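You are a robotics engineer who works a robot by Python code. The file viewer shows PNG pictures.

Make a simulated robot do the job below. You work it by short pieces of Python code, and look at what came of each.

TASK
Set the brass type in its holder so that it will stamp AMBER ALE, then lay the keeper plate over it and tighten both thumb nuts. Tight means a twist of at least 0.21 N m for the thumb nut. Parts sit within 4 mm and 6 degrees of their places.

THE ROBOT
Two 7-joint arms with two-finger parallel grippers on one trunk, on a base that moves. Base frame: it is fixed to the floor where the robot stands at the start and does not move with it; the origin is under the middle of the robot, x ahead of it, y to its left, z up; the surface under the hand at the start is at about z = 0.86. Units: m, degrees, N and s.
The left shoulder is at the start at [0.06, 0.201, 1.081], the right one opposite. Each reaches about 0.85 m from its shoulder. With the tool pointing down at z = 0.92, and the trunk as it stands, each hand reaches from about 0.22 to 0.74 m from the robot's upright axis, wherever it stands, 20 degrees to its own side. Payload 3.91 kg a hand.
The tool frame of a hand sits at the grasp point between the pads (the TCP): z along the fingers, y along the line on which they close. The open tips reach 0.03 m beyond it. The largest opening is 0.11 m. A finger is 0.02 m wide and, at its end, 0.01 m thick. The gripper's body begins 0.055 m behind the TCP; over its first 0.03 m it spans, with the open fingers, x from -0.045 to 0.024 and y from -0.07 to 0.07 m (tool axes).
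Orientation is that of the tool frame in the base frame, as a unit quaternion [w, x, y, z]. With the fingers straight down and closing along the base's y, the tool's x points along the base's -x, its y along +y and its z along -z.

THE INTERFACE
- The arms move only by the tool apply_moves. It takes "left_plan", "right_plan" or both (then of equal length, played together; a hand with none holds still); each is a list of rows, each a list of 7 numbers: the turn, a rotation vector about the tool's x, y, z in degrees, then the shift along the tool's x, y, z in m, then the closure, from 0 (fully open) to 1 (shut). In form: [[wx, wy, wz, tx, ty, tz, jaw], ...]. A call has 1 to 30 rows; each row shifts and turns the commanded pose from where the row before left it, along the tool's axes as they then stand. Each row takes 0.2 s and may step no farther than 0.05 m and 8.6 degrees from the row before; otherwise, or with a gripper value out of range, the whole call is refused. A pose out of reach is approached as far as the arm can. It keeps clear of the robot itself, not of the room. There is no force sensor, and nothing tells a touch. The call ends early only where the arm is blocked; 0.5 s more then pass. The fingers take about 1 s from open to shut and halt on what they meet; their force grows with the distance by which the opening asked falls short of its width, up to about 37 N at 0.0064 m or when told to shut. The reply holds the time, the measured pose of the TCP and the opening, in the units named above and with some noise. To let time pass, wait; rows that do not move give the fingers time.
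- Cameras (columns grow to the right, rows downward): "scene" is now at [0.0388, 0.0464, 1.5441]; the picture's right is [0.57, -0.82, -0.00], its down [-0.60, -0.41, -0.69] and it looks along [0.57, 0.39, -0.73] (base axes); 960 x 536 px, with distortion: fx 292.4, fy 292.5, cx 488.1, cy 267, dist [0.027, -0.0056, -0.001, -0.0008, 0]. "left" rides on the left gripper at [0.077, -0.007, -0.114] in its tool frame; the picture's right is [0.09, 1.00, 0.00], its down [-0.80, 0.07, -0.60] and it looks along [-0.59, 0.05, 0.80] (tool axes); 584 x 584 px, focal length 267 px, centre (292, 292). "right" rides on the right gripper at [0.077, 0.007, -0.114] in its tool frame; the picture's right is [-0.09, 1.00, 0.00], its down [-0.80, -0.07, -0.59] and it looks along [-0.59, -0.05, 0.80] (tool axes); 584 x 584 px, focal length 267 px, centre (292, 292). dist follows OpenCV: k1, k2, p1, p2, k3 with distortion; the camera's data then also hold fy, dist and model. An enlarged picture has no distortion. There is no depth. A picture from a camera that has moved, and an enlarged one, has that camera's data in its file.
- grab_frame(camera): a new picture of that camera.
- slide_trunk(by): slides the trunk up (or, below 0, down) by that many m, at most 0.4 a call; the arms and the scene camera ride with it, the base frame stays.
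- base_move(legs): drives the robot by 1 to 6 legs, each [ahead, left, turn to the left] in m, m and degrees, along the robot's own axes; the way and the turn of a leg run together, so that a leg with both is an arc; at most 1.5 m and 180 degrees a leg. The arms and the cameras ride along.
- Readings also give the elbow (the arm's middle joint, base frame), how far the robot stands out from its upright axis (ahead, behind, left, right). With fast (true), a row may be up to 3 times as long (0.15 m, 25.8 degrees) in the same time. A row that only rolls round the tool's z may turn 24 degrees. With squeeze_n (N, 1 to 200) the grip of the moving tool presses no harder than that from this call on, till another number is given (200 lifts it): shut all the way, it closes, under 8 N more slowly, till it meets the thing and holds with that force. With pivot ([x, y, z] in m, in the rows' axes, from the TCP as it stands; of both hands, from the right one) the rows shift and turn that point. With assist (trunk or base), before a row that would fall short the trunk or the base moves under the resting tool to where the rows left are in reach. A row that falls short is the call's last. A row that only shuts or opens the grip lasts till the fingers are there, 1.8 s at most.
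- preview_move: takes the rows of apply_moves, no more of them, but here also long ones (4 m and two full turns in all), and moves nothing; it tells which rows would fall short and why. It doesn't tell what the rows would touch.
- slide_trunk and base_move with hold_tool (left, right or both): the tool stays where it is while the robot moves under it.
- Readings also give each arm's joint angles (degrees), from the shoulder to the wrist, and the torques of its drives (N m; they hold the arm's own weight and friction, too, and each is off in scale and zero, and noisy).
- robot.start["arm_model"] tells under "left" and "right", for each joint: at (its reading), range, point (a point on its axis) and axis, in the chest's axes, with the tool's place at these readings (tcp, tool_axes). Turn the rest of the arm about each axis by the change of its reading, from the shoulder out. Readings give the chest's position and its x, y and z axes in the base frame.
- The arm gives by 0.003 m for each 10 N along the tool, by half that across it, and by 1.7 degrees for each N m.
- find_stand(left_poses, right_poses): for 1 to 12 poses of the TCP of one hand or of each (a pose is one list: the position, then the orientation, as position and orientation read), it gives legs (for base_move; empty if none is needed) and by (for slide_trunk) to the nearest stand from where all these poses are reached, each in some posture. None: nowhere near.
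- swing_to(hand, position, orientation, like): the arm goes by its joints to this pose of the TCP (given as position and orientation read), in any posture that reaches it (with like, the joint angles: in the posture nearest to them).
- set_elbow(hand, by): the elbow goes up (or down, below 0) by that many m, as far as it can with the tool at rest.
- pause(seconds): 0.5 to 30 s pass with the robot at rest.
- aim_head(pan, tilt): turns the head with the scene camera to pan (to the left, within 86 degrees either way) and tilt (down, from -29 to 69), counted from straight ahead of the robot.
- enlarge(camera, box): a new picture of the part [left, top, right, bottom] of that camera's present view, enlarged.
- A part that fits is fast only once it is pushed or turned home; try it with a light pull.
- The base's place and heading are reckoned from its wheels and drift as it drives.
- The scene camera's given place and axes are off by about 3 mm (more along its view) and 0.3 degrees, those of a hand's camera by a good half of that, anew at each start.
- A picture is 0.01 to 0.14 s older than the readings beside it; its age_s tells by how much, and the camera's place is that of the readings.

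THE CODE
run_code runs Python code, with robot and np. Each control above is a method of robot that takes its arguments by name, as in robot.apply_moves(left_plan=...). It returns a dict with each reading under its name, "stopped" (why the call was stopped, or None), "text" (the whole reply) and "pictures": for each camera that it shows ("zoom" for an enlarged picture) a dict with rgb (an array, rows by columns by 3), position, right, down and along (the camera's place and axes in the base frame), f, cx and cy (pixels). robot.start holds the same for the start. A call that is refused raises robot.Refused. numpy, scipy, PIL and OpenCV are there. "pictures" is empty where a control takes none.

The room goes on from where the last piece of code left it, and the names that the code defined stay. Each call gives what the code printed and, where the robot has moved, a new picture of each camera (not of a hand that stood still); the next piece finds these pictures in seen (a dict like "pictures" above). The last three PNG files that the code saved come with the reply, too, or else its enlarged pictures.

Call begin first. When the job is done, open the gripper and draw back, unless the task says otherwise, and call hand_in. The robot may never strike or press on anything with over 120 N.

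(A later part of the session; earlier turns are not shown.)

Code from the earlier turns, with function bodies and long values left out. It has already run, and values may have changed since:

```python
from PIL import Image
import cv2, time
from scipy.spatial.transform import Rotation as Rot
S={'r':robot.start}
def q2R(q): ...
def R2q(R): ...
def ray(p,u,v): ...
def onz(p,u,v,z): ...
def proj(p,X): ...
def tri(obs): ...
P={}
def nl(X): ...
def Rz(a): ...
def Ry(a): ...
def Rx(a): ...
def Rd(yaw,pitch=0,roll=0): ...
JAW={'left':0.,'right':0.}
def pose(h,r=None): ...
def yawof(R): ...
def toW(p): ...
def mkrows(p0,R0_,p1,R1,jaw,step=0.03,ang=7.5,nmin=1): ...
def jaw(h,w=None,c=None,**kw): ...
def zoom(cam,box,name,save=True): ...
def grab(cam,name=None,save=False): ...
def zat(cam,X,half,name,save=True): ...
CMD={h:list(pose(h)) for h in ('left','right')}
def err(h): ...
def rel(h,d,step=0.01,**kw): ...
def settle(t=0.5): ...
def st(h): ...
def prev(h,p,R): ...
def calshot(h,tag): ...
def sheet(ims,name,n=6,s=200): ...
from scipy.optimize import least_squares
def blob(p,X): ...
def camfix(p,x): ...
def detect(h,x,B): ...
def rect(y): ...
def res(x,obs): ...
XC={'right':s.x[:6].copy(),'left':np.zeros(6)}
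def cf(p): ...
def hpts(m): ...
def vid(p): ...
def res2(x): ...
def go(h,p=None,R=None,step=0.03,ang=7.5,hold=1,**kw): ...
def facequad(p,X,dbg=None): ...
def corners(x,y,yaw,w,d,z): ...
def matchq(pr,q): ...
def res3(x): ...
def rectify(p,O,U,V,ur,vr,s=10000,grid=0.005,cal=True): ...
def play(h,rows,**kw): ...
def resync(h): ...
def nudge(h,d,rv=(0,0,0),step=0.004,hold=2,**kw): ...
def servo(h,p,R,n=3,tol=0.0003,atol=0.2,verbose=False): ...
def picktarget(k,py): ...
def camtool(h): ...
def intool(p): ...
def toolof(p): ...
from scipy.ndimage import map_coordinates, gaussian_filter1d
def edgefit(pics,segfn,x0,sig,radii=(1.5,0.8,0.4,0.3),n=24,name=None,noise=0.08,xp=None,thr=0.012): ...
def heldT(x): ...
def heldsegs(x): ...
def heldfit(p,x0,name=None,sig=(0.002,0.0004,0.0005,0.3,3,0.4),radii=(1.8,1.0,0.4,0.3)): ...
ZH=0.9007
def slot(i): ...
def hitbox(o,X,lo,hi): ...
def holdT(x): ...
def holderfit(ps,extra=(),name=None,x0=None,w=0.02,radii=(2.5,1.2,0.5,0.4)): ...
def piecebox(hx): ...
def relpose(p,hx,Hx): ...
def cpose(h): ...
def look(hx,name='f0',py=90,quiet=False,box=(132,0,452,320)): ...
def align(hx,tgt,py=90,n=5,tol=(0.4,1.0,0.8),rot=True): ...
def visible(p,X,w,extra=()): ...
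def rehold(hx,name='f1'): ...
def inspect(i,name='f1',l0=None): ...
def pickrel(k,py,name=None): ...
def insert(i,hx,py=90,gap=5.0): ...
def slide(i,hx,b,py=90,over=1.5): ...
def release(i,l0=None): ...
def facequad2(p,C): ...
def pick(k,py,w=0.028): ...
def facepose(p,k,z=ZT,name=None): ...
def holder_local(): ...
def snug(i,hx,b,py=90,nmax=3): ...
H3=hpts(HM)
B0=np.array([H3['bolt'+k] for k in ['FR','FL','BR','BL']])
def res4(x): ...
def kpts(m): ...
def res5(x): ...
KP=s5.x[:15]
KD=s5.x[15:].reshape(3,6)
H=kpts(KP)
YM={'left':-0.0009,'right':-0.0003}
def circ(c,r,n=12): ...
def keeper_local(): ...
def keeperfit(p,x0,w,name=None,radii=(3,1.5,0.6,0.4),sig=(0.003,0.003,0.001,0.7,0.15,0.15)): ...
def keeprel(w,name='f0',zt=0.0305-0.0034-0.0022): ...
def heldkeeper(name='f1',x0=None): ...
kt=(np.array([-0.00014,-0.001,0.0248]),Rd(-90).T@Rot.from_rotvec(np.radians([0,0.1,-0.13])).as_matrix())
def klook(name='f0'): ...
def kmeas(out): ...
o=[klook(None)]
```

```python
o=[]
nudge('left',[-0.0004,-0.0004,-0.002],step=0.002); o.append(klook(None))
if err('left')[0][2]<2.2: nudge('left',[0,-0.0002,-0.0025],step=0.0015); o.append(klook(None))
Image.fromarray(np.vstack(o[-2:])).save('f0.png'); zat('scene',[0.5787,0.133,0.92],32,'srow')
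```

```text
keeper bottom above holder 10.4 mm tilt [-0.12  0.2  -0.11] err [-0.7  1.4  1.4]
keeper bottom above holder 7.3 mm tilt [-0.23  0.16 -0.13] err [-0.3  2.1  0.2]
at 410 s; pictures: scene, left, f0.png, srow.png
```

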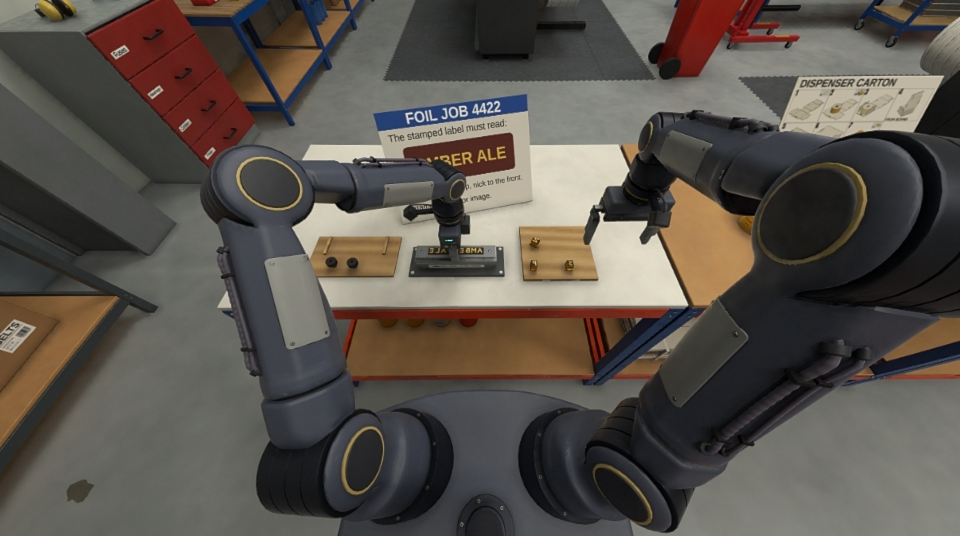

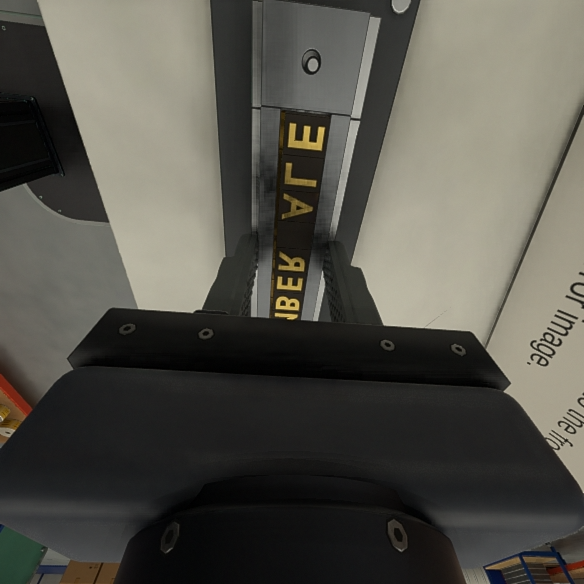

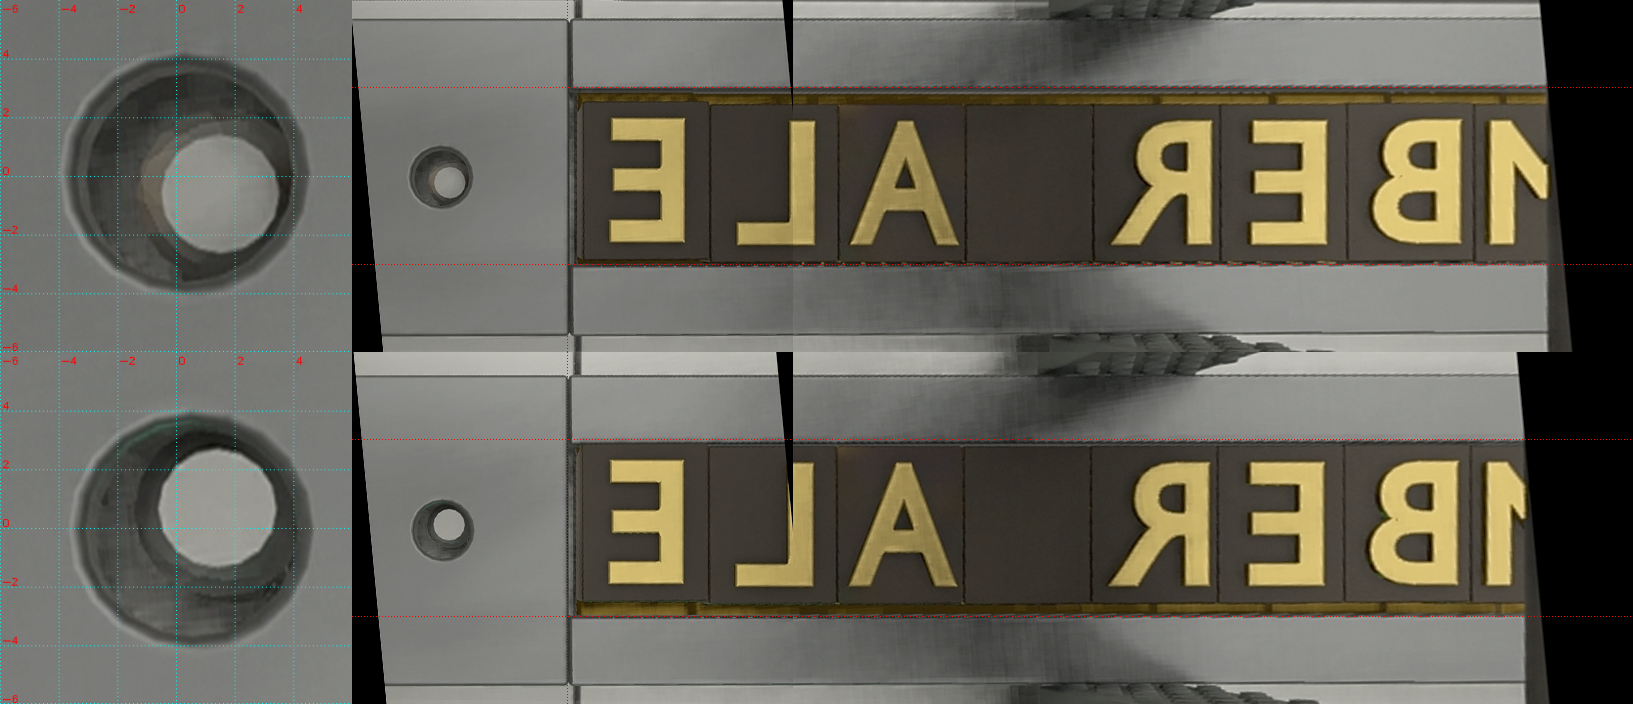

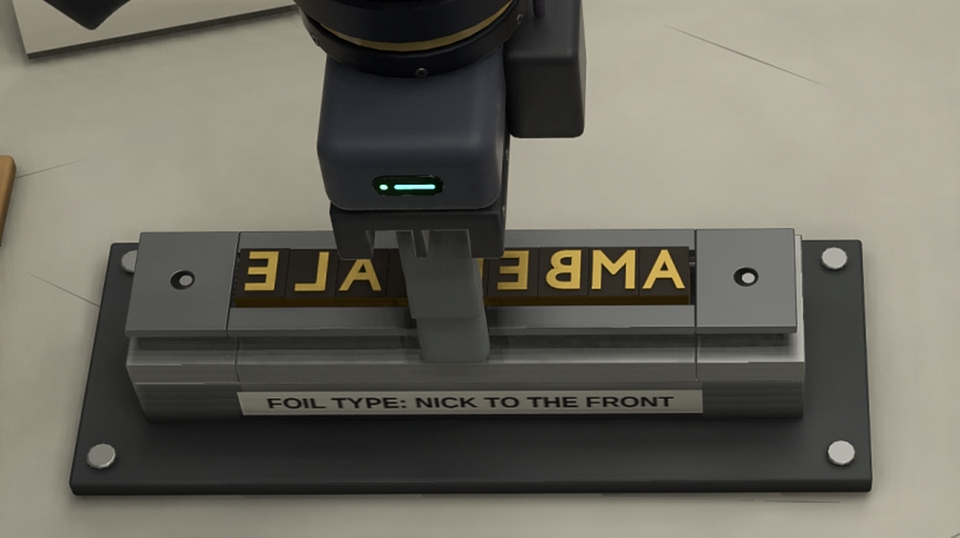

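```python
o=[]
nudge('left',[0.0002,-0.0007,-0.0025],step=0.0015); o.append(klook(None))
nudge('left',[0,0,-0.002],step=0.0015); o.append(klook(None))
Image.fromarray(np.vstack(o[-2:])).save('f0.png')
jaw('left',0.052); settle(0.5); nudge('left',[0,0,0.05],step=0.008); st('left')
zat('scene',[0.5787,0.133,0.92],32,'srow'); zoom('left',(160,0,460,300),'kk')
```

```text
keeper bottom above holder 3.5 mm tilt [-0.06  0.14 -0.16] err [-2.2  2.4 -1.6]
keeper bottom above holder 1.6 mm tilt [-0.17  0.21 -0.1 ] err [ 0.5  0.8 -0.3]
left [0.5786 0.1355 0.9808] yaw -90.13 err mm [-1.7  1.4 -0.6] deg [-0.07  0.19 -0.04] w 0.0518 J [-2.6, 46.4, 23.9, 81.8, -39.0, 68.0, -49.2] stop None
at 415 s; pictures: scene, left, f0.png, srow.png, kk.png
```

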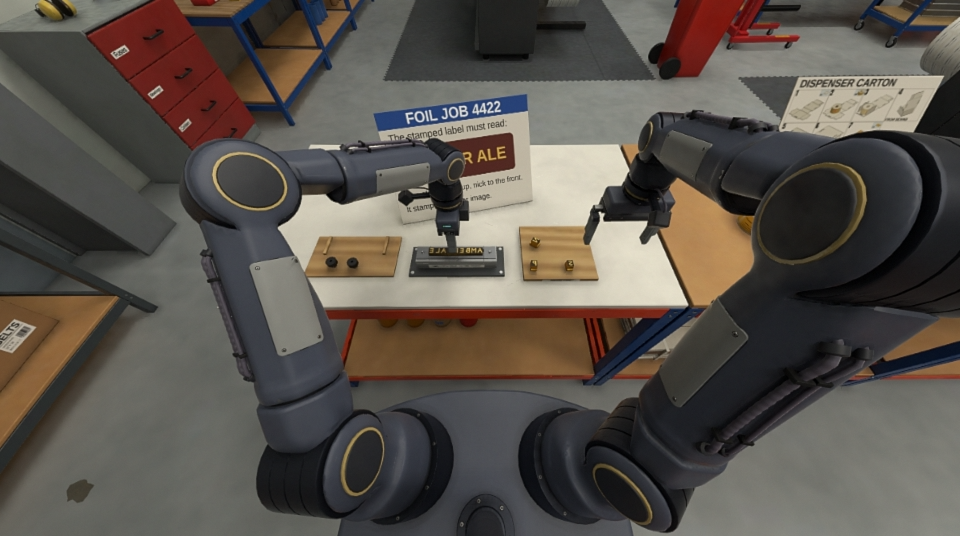

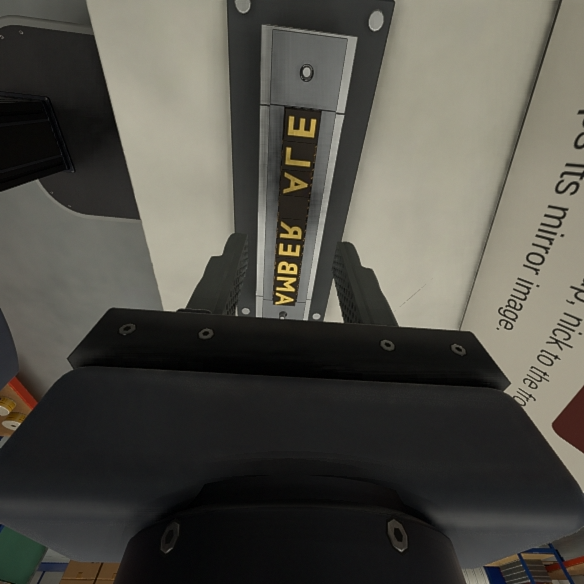

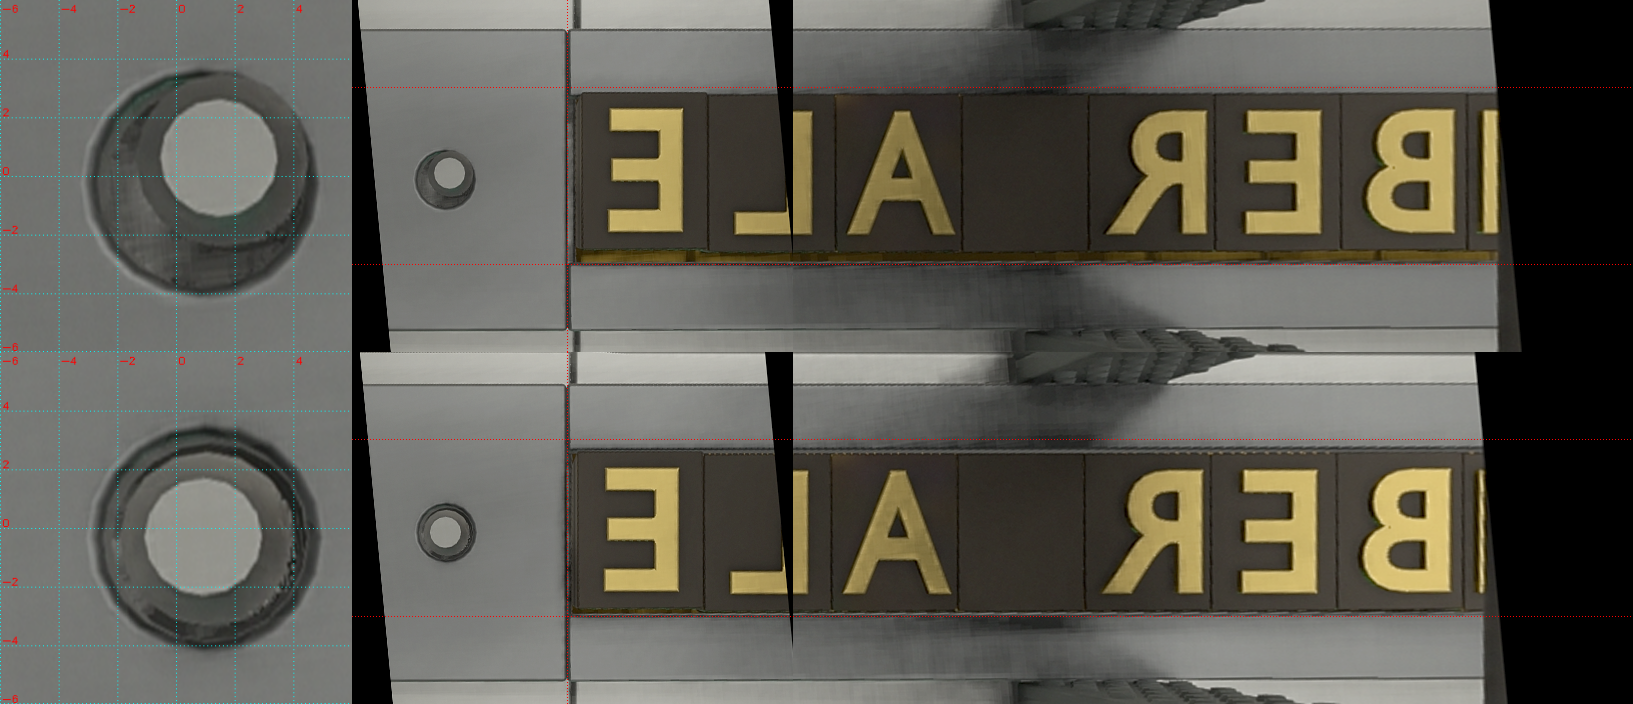

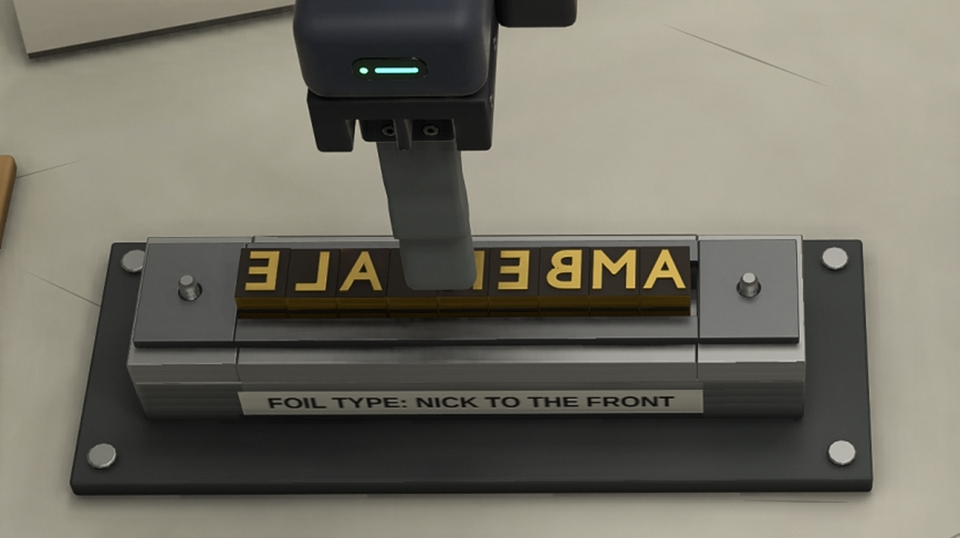

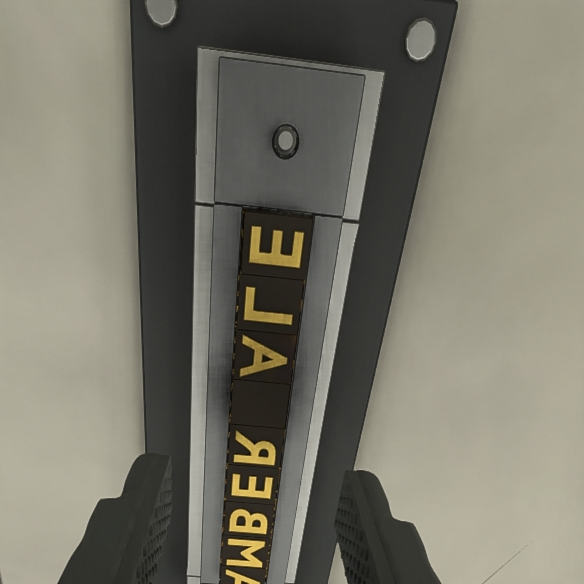

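```python
def polyfit_local(L,p,x0,sig,w,extra=(),name=None,radii=(2,1,0.5),n=6,thr=0.003,frame=None):
    t,R=holdT(x0); L=[s_ for s_ in L if visible(p,np.array([t+R@s_[0],t+R@s_[1]]),w,extra).all()]
    def segs(x):
        t,R=holdT(x); return [(t+R@np.array(a),t+R@np.array(b),None if c is None else R@np.array(c)) for a,b,c in L]
    return edgefit([cf(p)],segs,x0,sig,radii=radii,n=n,name=name,thr=thr)
NZ=0.8909; NUT={'A':np.array([KP[10],KP[11],NZ]),'B':np.array([KP[12],KP[13],NZ])}
AX=np.array([0,YM['left'],0]); TIP=0.0308
jaw('left',0.042)
go('left',[*CMD['left'][0][:2],0.99],None,hold=0)
go('left',[*NUT['B'][:2],0.99],Rd(-90),hold=0); go('left',[*NUT['B'][:2],0.935],Rd(-90),step=0.012,hold=2); st('left')
p=zat('left',NUT['B'],49,'n0')
```

```text
left [0.5591 0.4118 0.935 ] yaw -89.90 err mm [-2.8  0.3 -0. ] deg [-0.32  0.04  0.1 ] w 0.0424 J [30.6, 36.9, 21.8, 86.7, -38.2, 59.5, -82.5] stop None
at 422 s; pictures: scene, left, n0.png
```

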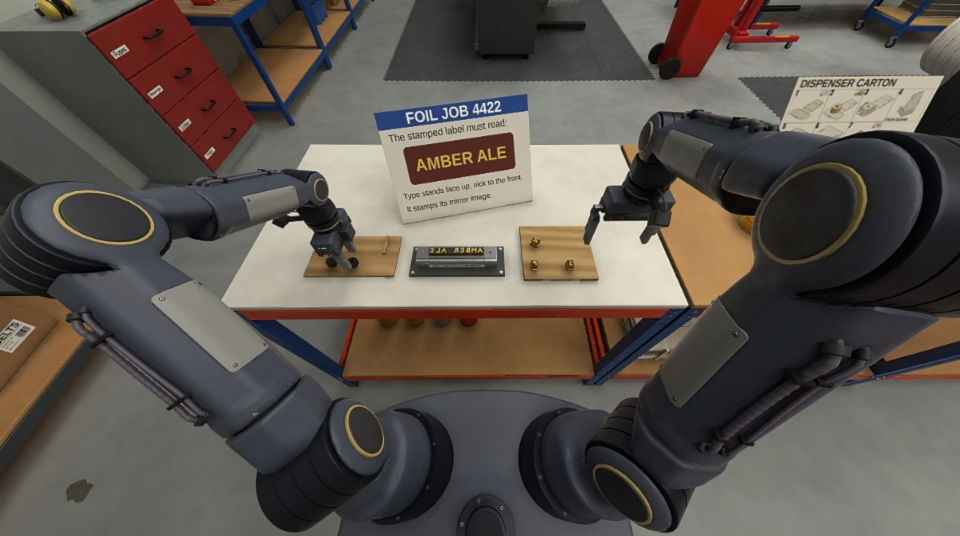

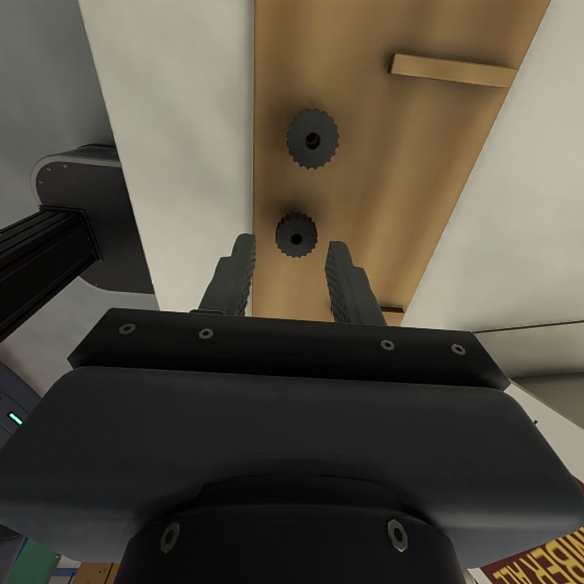

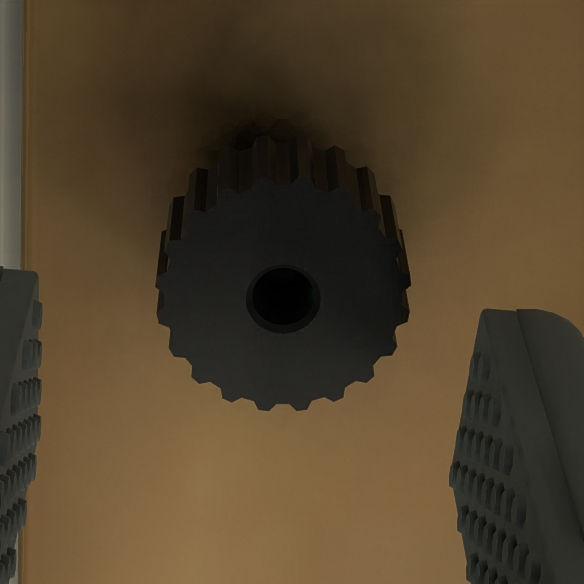

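```python
p=camfix(P['k1B'],XC['left']+KD[1]); c=H['B']
th_=np.radians(np.arange(0,360,0.5)); rr=np.arange(0.011,0.0155,0.00002)
X=c+rr[None,:,None]*np.stack([np.cos(th_),np.sin(th_),0*th_],1)[:,None,:]; uv=(proj(p,X)-0.5).astype(np.float32)
im=cv2.remap(p['rgb'].astype(np.float32),uv[...,0],uv[...,1],cv2.INTER_LINEAR); v=gaussian_filter1d(im[...,0],3,axis=1); r_=rr[np.argmax(np.gradient(v,axis=1)[:,5:-5],1)+5]*1000
A=np.c_[np.ones(720),np.cos(th_),np.sin(th_)]; ok=(r_>12.2)&(r_<14.4)&(uv[:,-1,1]>3); co=np.linalg.lstsq(A[ok],r_[ok],rcond=None)[0]; print(co)
rc=r_-A[:,1:]@co[1:]; rc[~ok]=np.nan
print(np.abs(np.fft.rfft(np.nan_to_num(rc-co[0])))[15:26].round(0))
print(np.nanmedian(rc.reshape(20,36),0).round(2))
```

```text
[13.37    0.1266  0.1383]
[  9.  16.  24.  32.  23. 172.  52.  25.  25.  13.   1.]
[13.71 13.53 13.38 13.23 13.11 12.99 12.95 12.91 12.9  12.9  12.9  12.9  12.9  12.91 12.92 12.91 12.93 12.92 12.95 13.04 13.23 13.38 13.56 13.69
 13.79 13.91 13.92 13.91 13.91 13.9  13.9  13.9  13.92 13.91 13.9  13.87]
at 422 s; pictures: none, as the robot has not moved
```

```python
def nut_local():
    pts=[]
    for k in range(20):
        for a,r in [(-2.6,0.0139),(2.6,0.0139),(6.0,0.0129),(12.0,0.0129)]:
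            t=np.radians(18*k+a); pts.append(np.array([r*np.cos(t),r*np.sin(t),0]))
    return [(pts[i],pts[(i+1)%80],None) for i in range(80)]+circ((0,0,0),0.004,16)
NL=nut_local()
def nutfit(p,c0,w,name=None,rng=3.0,sz=0.0008,tilt=(0,0),st_=0.1):
    q=cf(p); G=cv2.GaussianBlur(np.sqrt(p['rgb'].astype(np.float32)/255),(0,0),1.2)
    gm=np.sqrt((cv2.Sobel(G,cv2.CV_32F,1,0)**2+cv2.Sobel(G,cv2.CV_32F,0,1)**2).sum(2))/8; gm=np.minimum(gm,0.012); gm=cv2.GaussianBlur(gm,(0,0),1.2)
    mids=np.array([(a+b)/2 for a,b,_ in NL]); best=None
    g=np.arange(-rng,rng+.01,0.25)/1000; off=np.array([(a,b,0) for a in g for b in g])
    for ph in np.arange(0,18,1.5):
        X=c0+mids@Rz(ph).T; vis=visible(p,X,w); wt=np.where(np.arange(96)>=80,2.0,1.0)[vis]
        uv=np.clip(proj(q,X[vis][None]+off[:,None]),0,583).astype(int); sc=(gm[uv[...,1],uv[...,0]]*wt).sum(1)/wt.sum(); j=np.argmax(sc)
        if best is None or sc[j]>best[0]: best=(sc[j],c0+off[j],ph)
    x0=np.r_[best[1],best[2],tilt]
    x,info=polyfit_local(NL,p,x0,[0.002,0.002,sz,3,st_,st_],w,name=name,radii=(0.5,0.35,0.3),n=3,thr=0.002); info['score']=best[0]
    return x,info
def nutrel(c0,w,depth,name='f0',rng=3.0,quiet=False,sz=0.0008):
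    p=zat('left',c0,49,'nz',save=False); x,info=nutfit(p,np.array(c0),w,name,rng=rng,sz=sz); tp,tR=toolof(p)
    d=x[:3]-(tp+tR@(AX+[0,0,TIP-depth]))
    if not quiet: print('nut',x[:3].round(4),'ph %.1f'%x[3],info['n'],'mad %.2f sc %.4f'%(info['mad'],info['score']),'sdz %.2f'%(info['sd'][2]*1000),'d',(d*1000).round(2))
    return d,x,tR
def picknut(k,depth):
    d,x,tR=nutrel(NUT[k],0.042,depth); rv=np.degrees(Rot.from_matrix(Rd(-90)@tR.T).as_rotvec())
    nudge('left',d+[0,0,0.008],rv,step=0.005); d,x,tR=nutrel(NUT[k],0.042,depth); nudge('left',d,step=0.004)
    for i in range(5):
        d,x,tR=nutrel(NUT[k],0.042,depth)
        if np.all(np.abs(d)<[0.0009,0.0004,0.0005]): break
        nudge('left',d*0.8)
    return d
d=picknut('B',0.0045)
```

```text
nut [0.5617 0.4107 0.8917] ph 14.8 256 mad 0.02 sc 0.0113 sdz 0.22 d [  2.94   3.05 -17.04]
nut [0.5618 0.4107 0.8909] ph 14.6 245 mad 0.02 sc 0.0117 sdz 0.22 d [-0.56  0.05 -7.95]
nut [0.5614 0.4121 0.8919] ph 14.7 247 mad 0.02 sc 0.0112 sdz 0.21 d [ 0.29 -0.43  0.4 ]
nut [0.5614 0.4121 0.892 ] ph 14.7 255 mad 0.02 sc 0.0112 sdz 0.21 d [ 0.27 -0.31  0.3 ]
at 425 s; pictures: scene, left, f0.png
```

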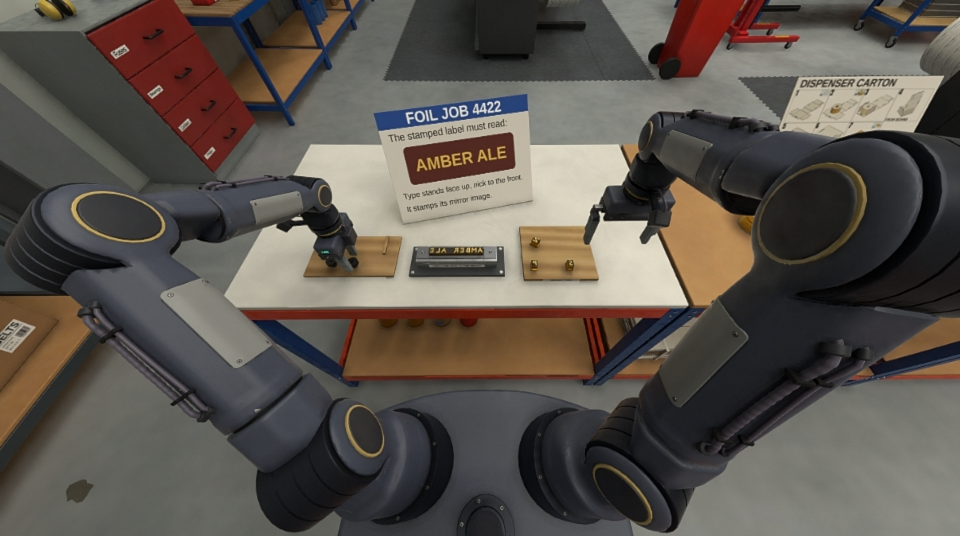

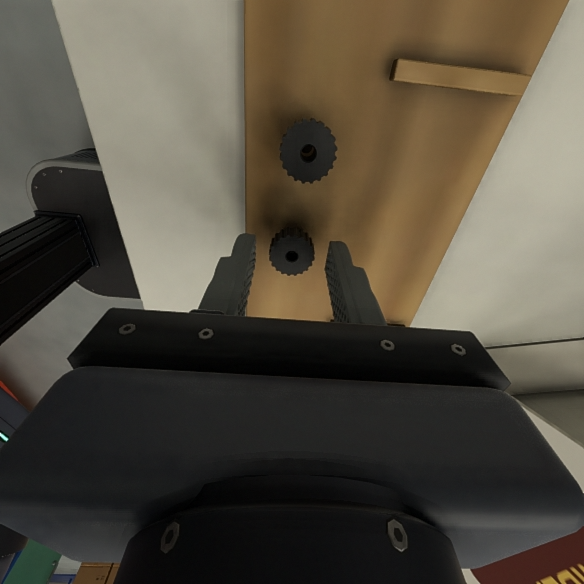

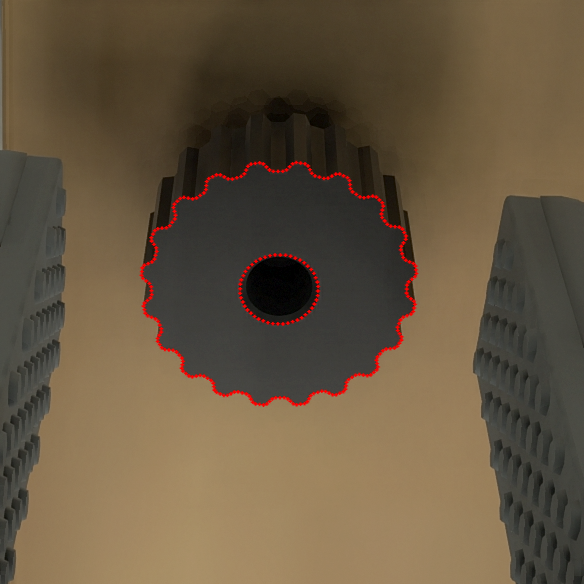

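```python
def heldnut(name='f1',depth=0.0045,quiet=False):
    p=zoom('left',(243,205,341,303),'hn',save=False); tp,tR=toolof(p)
    x,info=nutfit(p,tp+tR@(AX+[0,0,TIP-depth]),0.0295,name,rng=2.0,sz=0.001,st_=1.5); t,R=holdT(x)
    nt=tR.T@(t-tp); ax=tR.T@(-R[:,2])
    if not quiet: print('nut in tool',((nt-AX)*1000).round(2),'tilt deg',np.degrees(ax[:2]).round(2),'ph %.1f'%((x[3]-yawof(tR))%18),info['n'],'mad %.2f'%info['mad'],'sd',(info['sd']*[1e3,1e3,1e3,1,1,1]).round(2))
    return nt,ax
jaw('left',c=1,squeeze_n=20); settle(0.5); st('left'); nt,ax=heldnut('f0')
nudge('left',[0,0,0.03],step=0.006); nt,ax=heldnut(); st('left')
STUD={'L':H3['studL'],'R':H3['studR']}
go('left',[*CMD['left'][0][:2],0.99],None,hold=0)
go('left',[*STUD['L'][:2],0.99],Rd(-90),hold=2); zoom('left',(192,110,392,310),'n0')
```

```text
left [0.562  0.4143 0.9178] yaw -89.97 err mm [-2.5  0.1 -0.5] deg [0.08 0.27 0.13] w 0.0267 J [30.4, 39.0, 20.8, 86.0, -39.3, 58.1, -82.1] stop None
nut in tool [ 0.01 -0.07 26.  ] tilt deg [0.04 0.13] ph 14.6 231 mad 0.03 sd [0.03 0.19 0.36 0.15 0.37 0.35]
nut in tool [-0.08 -0.06 26.19] tilt deg [-0.13  0.12] ph 14.6 235 mad 0.03 sd [0.03 0.18 0.34 0.16 0.37 0.35]
left [0.5629 0.4146 0.9465] yaw -89.97 err mm [-1.6  0.4 -1.8] deg [0.01 0.36 0.13] w 0.0267 J [29.9, 36.2, 21.8, 85.3, -37.6, 61.7, -83.2] stop None
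at 431 s; pictures: scene, left, f0.png, f1.png, n0.png
```

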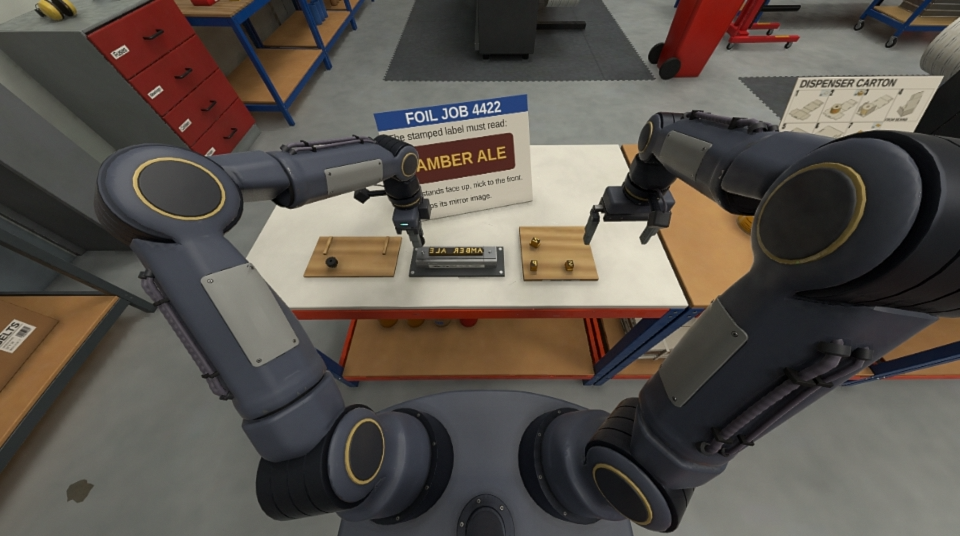

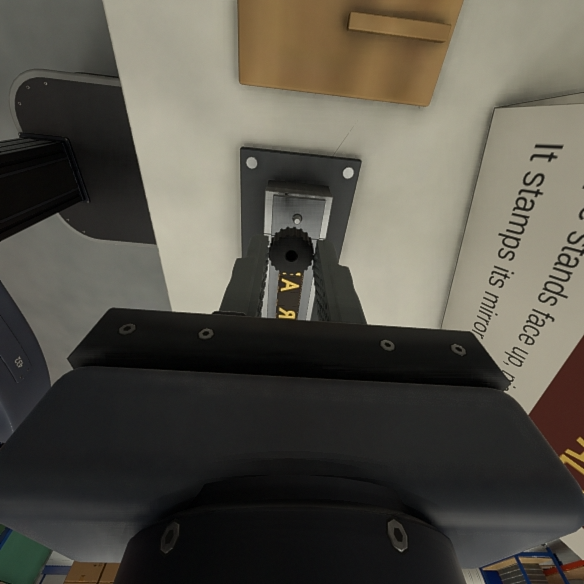

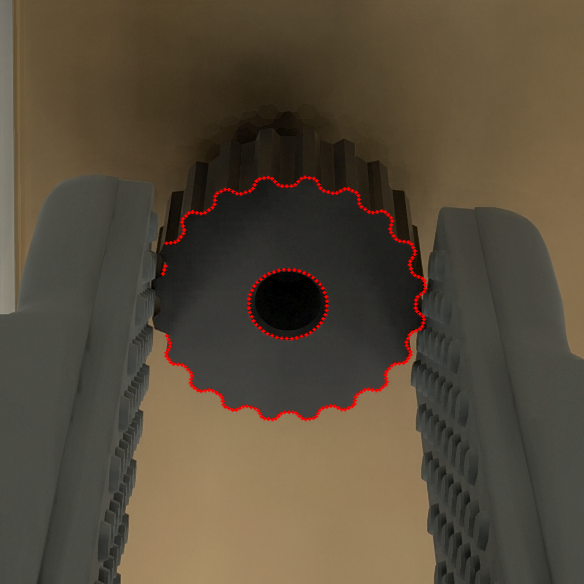

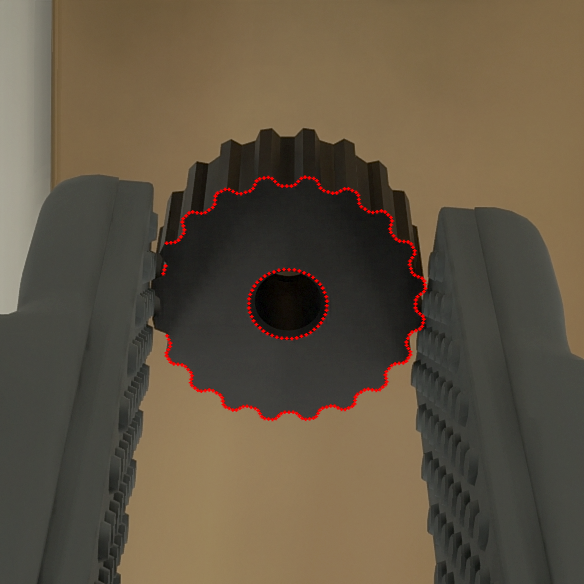

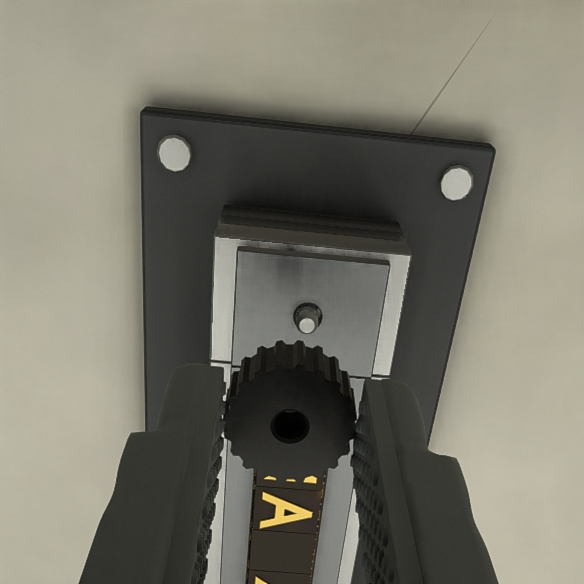

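```python
def holderbolts(side,h='left'):
    idx=[1,3] if side=='L' else [0,2]; obs=[]
    for i in idx:
        p=zat(h,B0[i],49,'bz',save=False); e=blob(cf(p),B0[i])
        if e: obs.append((cf(p),B0[i],np.array(e[0])+0.5))
    if len(obs)<2: raise RuntimeError('bolts not seen')
    c=STUD[side]
    def f(x): return np.r_[np.concatenate([(proj(q,c+x[:3]+Rz(x[3])@(B-c))-uv)*0.125/0.08 for q,B,uv in obs]),x[:2]/0.003,x[2]/0.0008,x[3]/0.15]
    so=least_squares(f,np.zeros(4),x_scale=[1e-3,1e-3,1e-3,0.1]); return c+so.x[:3],p,so
sL,p,so=holderbolts('L'); print(sL,so.x,so.fun.round(1)); print(proj(cf(P['n0']),sL), onz(cf(P['n0']),306.5,325,sL[2])-sL)
def tq(h='left',n=8):
    v=[]
    for i in range(n): v.append(settle(0.5)[h+'_joint torques'])
    v=np.array(v); return v[:,6].mean(),v[:,6].std()
def roll(h,deg,dz=0,per=8.0,hold=1,**kw):
    n=int(np.ceil(abs(deg)/per)); return play(h,[[0,0,deg/n,0,0,dz/n,JAW[h]]]*n+[[0,0,0,0,0,0,JAW[h]]]*hold,**kw)
print('rest',tq())
for a in (-30,20,20,20,-30):
    roll('left',a); print(a,'yaw %.1f'%yawof(pose('left')[1]),S['r']['left_joint angles'],S['r']['left_joint torques'][6],np.round(tq(),3),err('left')[1].round(2))
```

```text
[0.5782 0.221  0.9107] [-0.0009 -0.0015 -0.0001 -0.0245] [-0.   0.1  0.1 -0.1 -0.3 -0.5 -0.1 -0.2]
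[306.7504 326.1897] [-0.0001  0.0003  0.    ]
rest (np.float64(0.0062499999999999995), np.float64(0.021758618981911514))
-30 yaw -59.8 [3.5, 38.7, 18.2, 85.6, -34.5, 65.8, -30.9] -0.07 [0.008 0.023] [ 0.25 -0.05  0.19]
20 yaw -80.0 [5.9, 39.4, 22.0, 85.4, -36.9, 67.0, -49.7] 0.03 [0.005 0.032] [0.25 0.23 0.08]
20 yaw -100.1 [8.3, 40.2, 25.6, 85.1, -39.0, 68.2, -68.5] 0.03 [0.019 0.017] [0.07 0.32 0.01]
20 yaw -120.0 [11.3, 41.0, 30.5, 85.4, -42.2, 69.6, -86.4] 0.08 [0.024 0.048] [0.21 0.09 0.12]
-30 yaw -89.8 [7.4, 39.9, 24.2, 85.2, -38.1, 67.8, -58.9] -0.04 [0.012 0.026] [-0.03  0.41 -0.06]
at 461 s; pictures: scene, 1087_zoom.png, 1089_zoom.png
```

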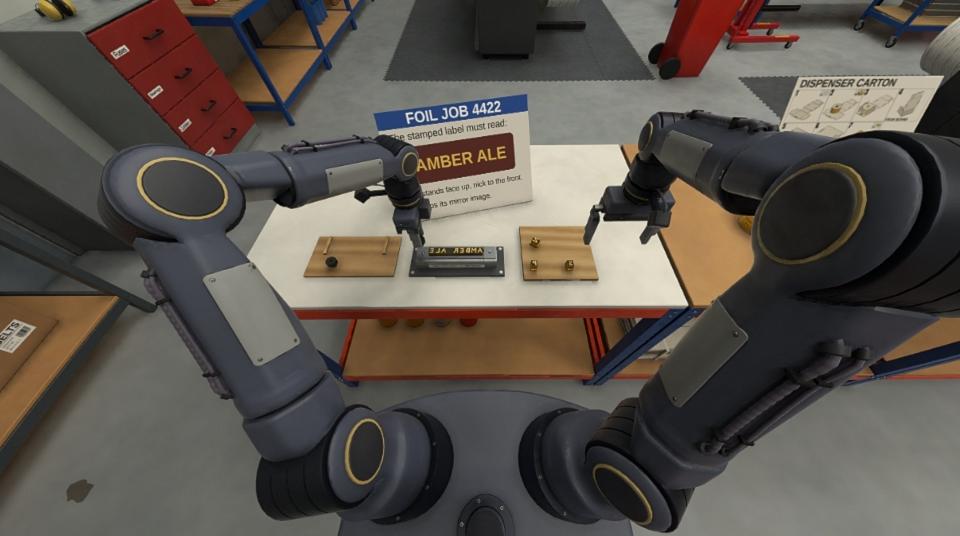

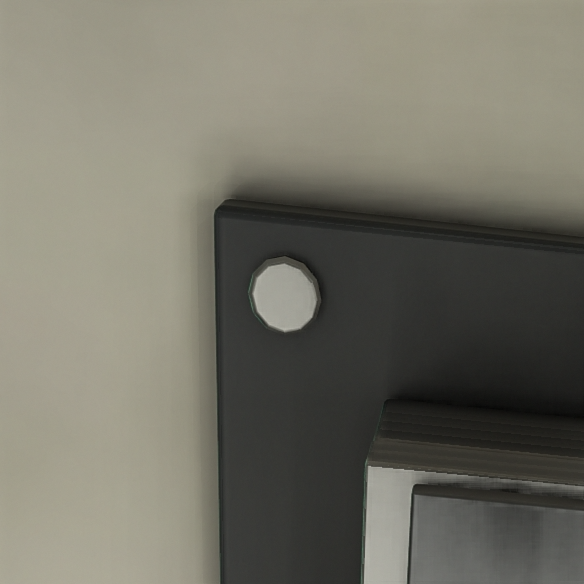

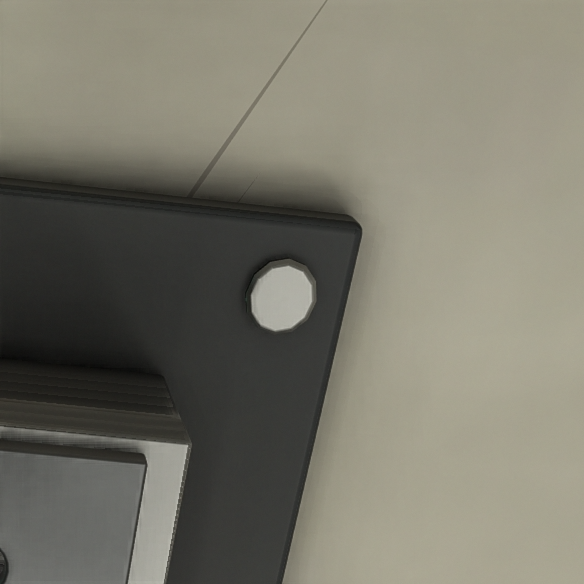

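```python
SCOR={'L':np.array([-0.0001,0.0003,0]),'R':np.zeros(3)}
def nutoff(side,nt,ax=np.array([0,0,1.]),quiet=False):
    s_,p,so=holderbolts(side); s_=s_+SCOR[side]; tp,tR=toolof(p); bot=tp+tR@(nt+ax*0.012); o=bot-s_
    rv=np.degrees(np.cross(-(tR@ax),[0,0,1.]))
    if not quiet: print('nut bottom - stud top',(o*1000).round(2),'tilt fix',rv.round(2),'err',err('left')[0].round(1))
    return o,rv
def nutalign(side,nt,z,n=6,tol=0.0006):
    for i in range(n):
        o,rv=nutoff(side,nt); d=np.array([0,0,z])-o
        if np.abs(d[:2]).max()<tol and abs(d[2])<0.001: break
        nudge('left',d*(1 if i==0 else 0.7),rv if np.abs(rv).max()>0.25 else (0,0,0),step=0.005)
    return o
go('left',[*STUD['L'][:2],0.962],Rd(-90),step=0.01,hold=2)
o=nutalign('L',nt,0.005,tol=0.001); o=nutalign('L',nt,0.001)
zat('scene',STUD['L'],25,'srow')
```

```text
nut bottom - stud top [-2.92 -1.29 12.52] tilt fix [ 0.05 -0.3   0.  ] err [-2.2  0.1 -1.6]
nut bottom - stud top [ 0.22 -0.47  9.95] tilt fix [-0.02 -0.01  0.  ] err [-2.9  0.2  4.6]
nut bottom - stud top [ 0.2  -0.52  8.37] tilt fix [ 0.07 -0.08  0.  ] err [-2.6 -0.8  5.8]
nut bottom - stud top [ 0.22 -0.48  5.98] tilt fix [ 0.19  0.14 -0.  ] err [-2.1 -0.7  6.2]
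nut bottom - stud top [ 0.22 -0.48  5.98] tilt fix [ 0.19  0.14 -0.  ] err [-2.1 -0.7  6.2]
nut bottom - stud top [ 0.2  -0.22  2.26] tilt fix [ 0.23  0.16 -0.  ] err [-1.4 -1.2  8.2]
nut bottom - stud top [ 0.13 -0.22  1.5 ] tilt fix [ 0.22  0.26 -0.  ] err [-2.1 -0.4  8.3]
at 466 s; pictures: scene, left, srow.png
```

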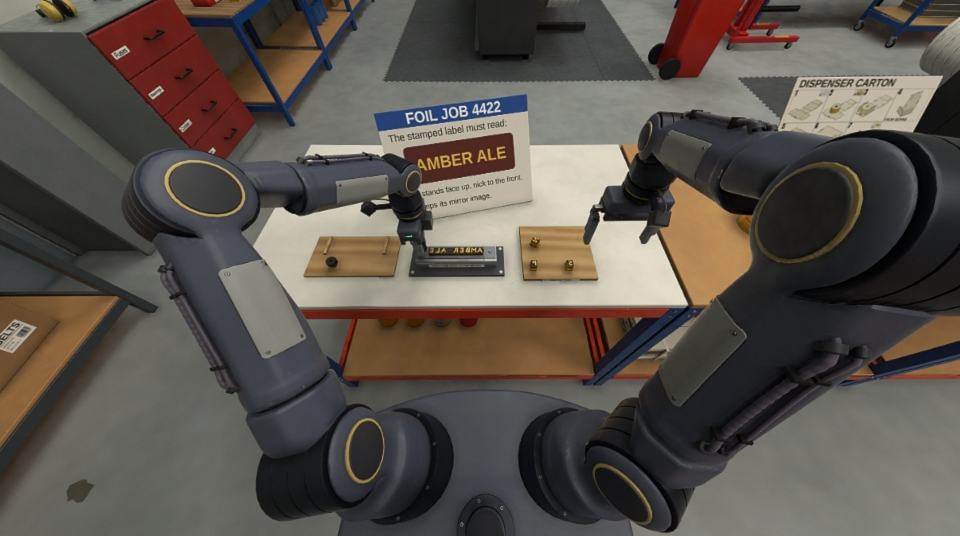

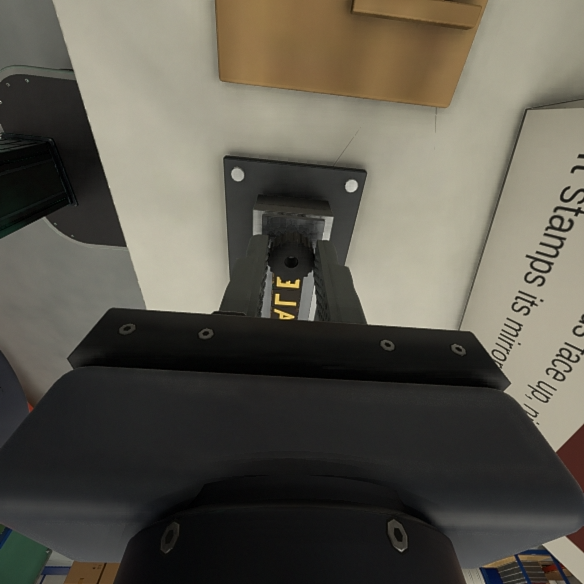

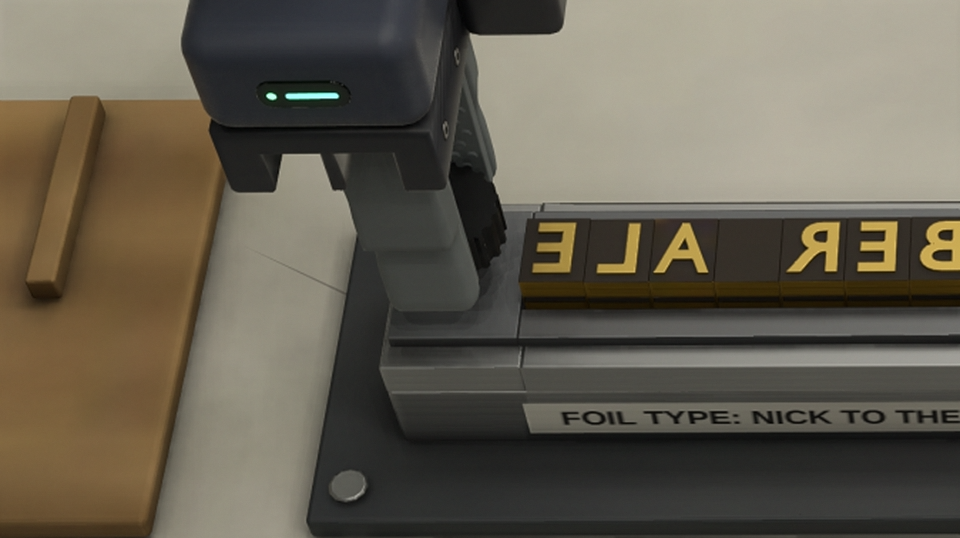

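```python
nudge('left',[0,0,0.0075],step=0.002); st('left')
nt2,ax2=heldnut('f0',depth=0.013)
o,rv=nutoff('L',nt2,ax2)
zat('scene',STUD['L'],25,'srow'); zat('scene',NUT['A']+[0,-0.03,-0.01],20,'sn')
```

```text
left [0.5792 0.2247 0.951 ] yaw -89.97 err mm [-2.1 -0.4  0.7] deg [-0.14  0.23  0.03] w 0.027 J [8.2, 43.1, 22.4, 87.2, -40.2, 62.1, -57.9] stop None
nut in tool [ 0.32 -0.1  18.08] tilt deg [ 0.52 -0.21] ph 13.3 231 mad 0.03 sd [0.04 0.2  0.35 0.17 0.36 0.35]
nut bottom - stud top [-0.03  0.35  9.56] tilt fix [-0.32 -0.01  0.  ] err [-2.1 -0.4  0.7]
at 468 s; pictures: scene, f0.png, srow.png, sn.png
```

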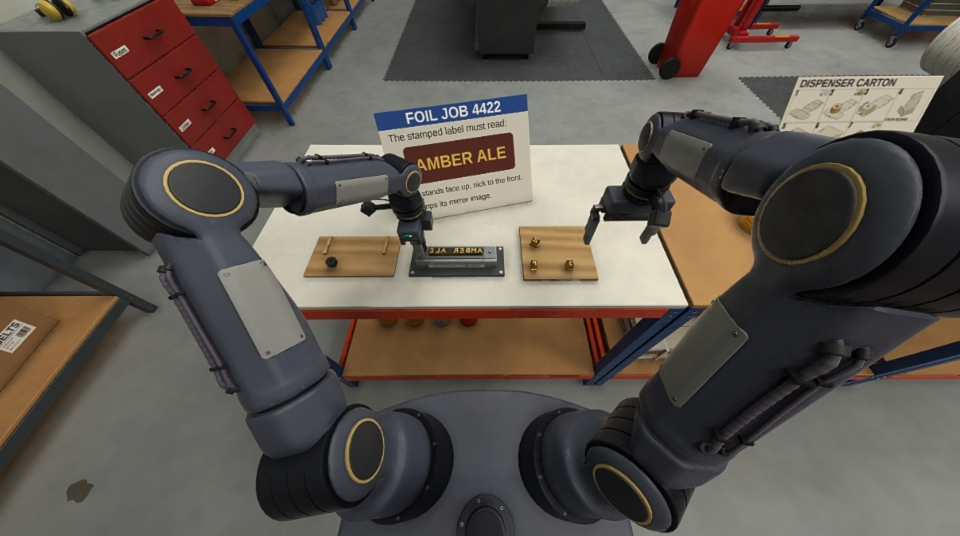

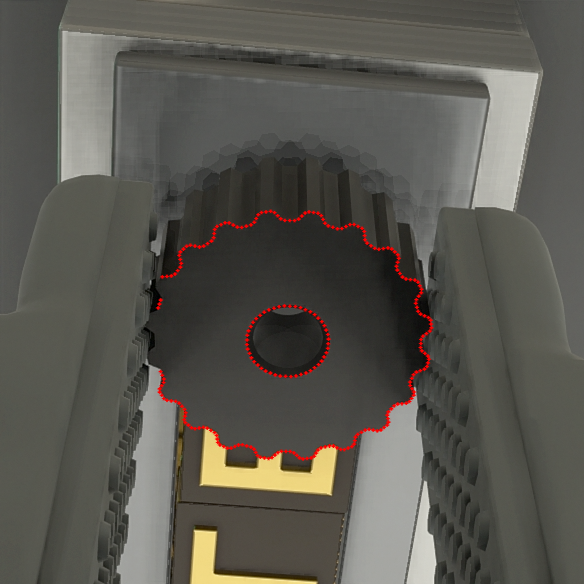

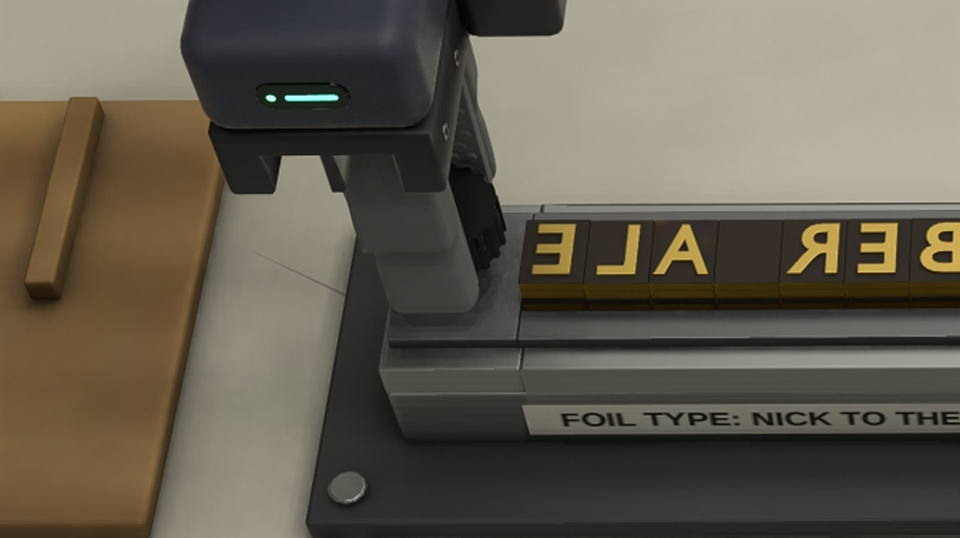

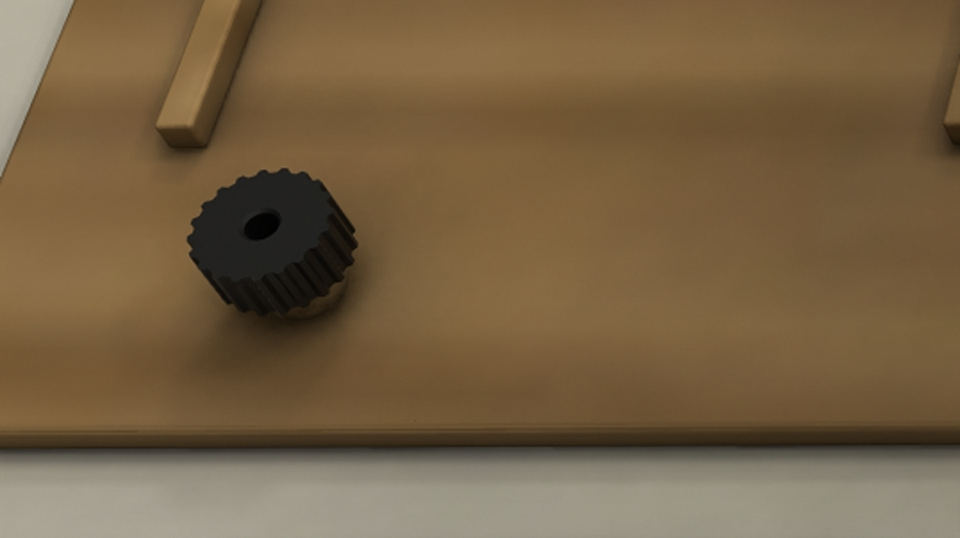

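```python
def rep(tag=''):
    r=S['r']; p,R=pose('left'); e=err('left')
    print(tag,'yaw %.1f'%yawof(R),'z %.4f'%p[2],'err',e[0].round(1),e[1].round(2),'J7',r['left_joint angles'][6],'T7',r['left_joint torques'][6],'w',r['left_gripper_width'])
for k in range(4):
    roll('left',-45,per=7.5); rep('back')
    if abs(S['r']['left_joint torques'][6])>0.2: break
nt2,ax2=heldnut('f0',depth=0.0127)
```

```text
back yaw -45.2 z 0.9502 err [-4.5  1.  -0.1] [ 0.01  0.4  -0.16] J7 -16.4 T7 0.2 w 0.0271
back yaw -0.2 z 0.9496 err [-2.3 -1.4 -0.7] [-0.26  0.44 -0.21] J7 23.4 T7 0.28 w 0.0268
nut in tool [ 0.2  -0.15 17.77] tilt deg [ 0.14 -0.  ] ph 17.0 224 mad 0.02 sd [0.19 0.03 0.32 0.16 0.33 0.34]
at 471 s; pictures: scene, left, f0.png
```

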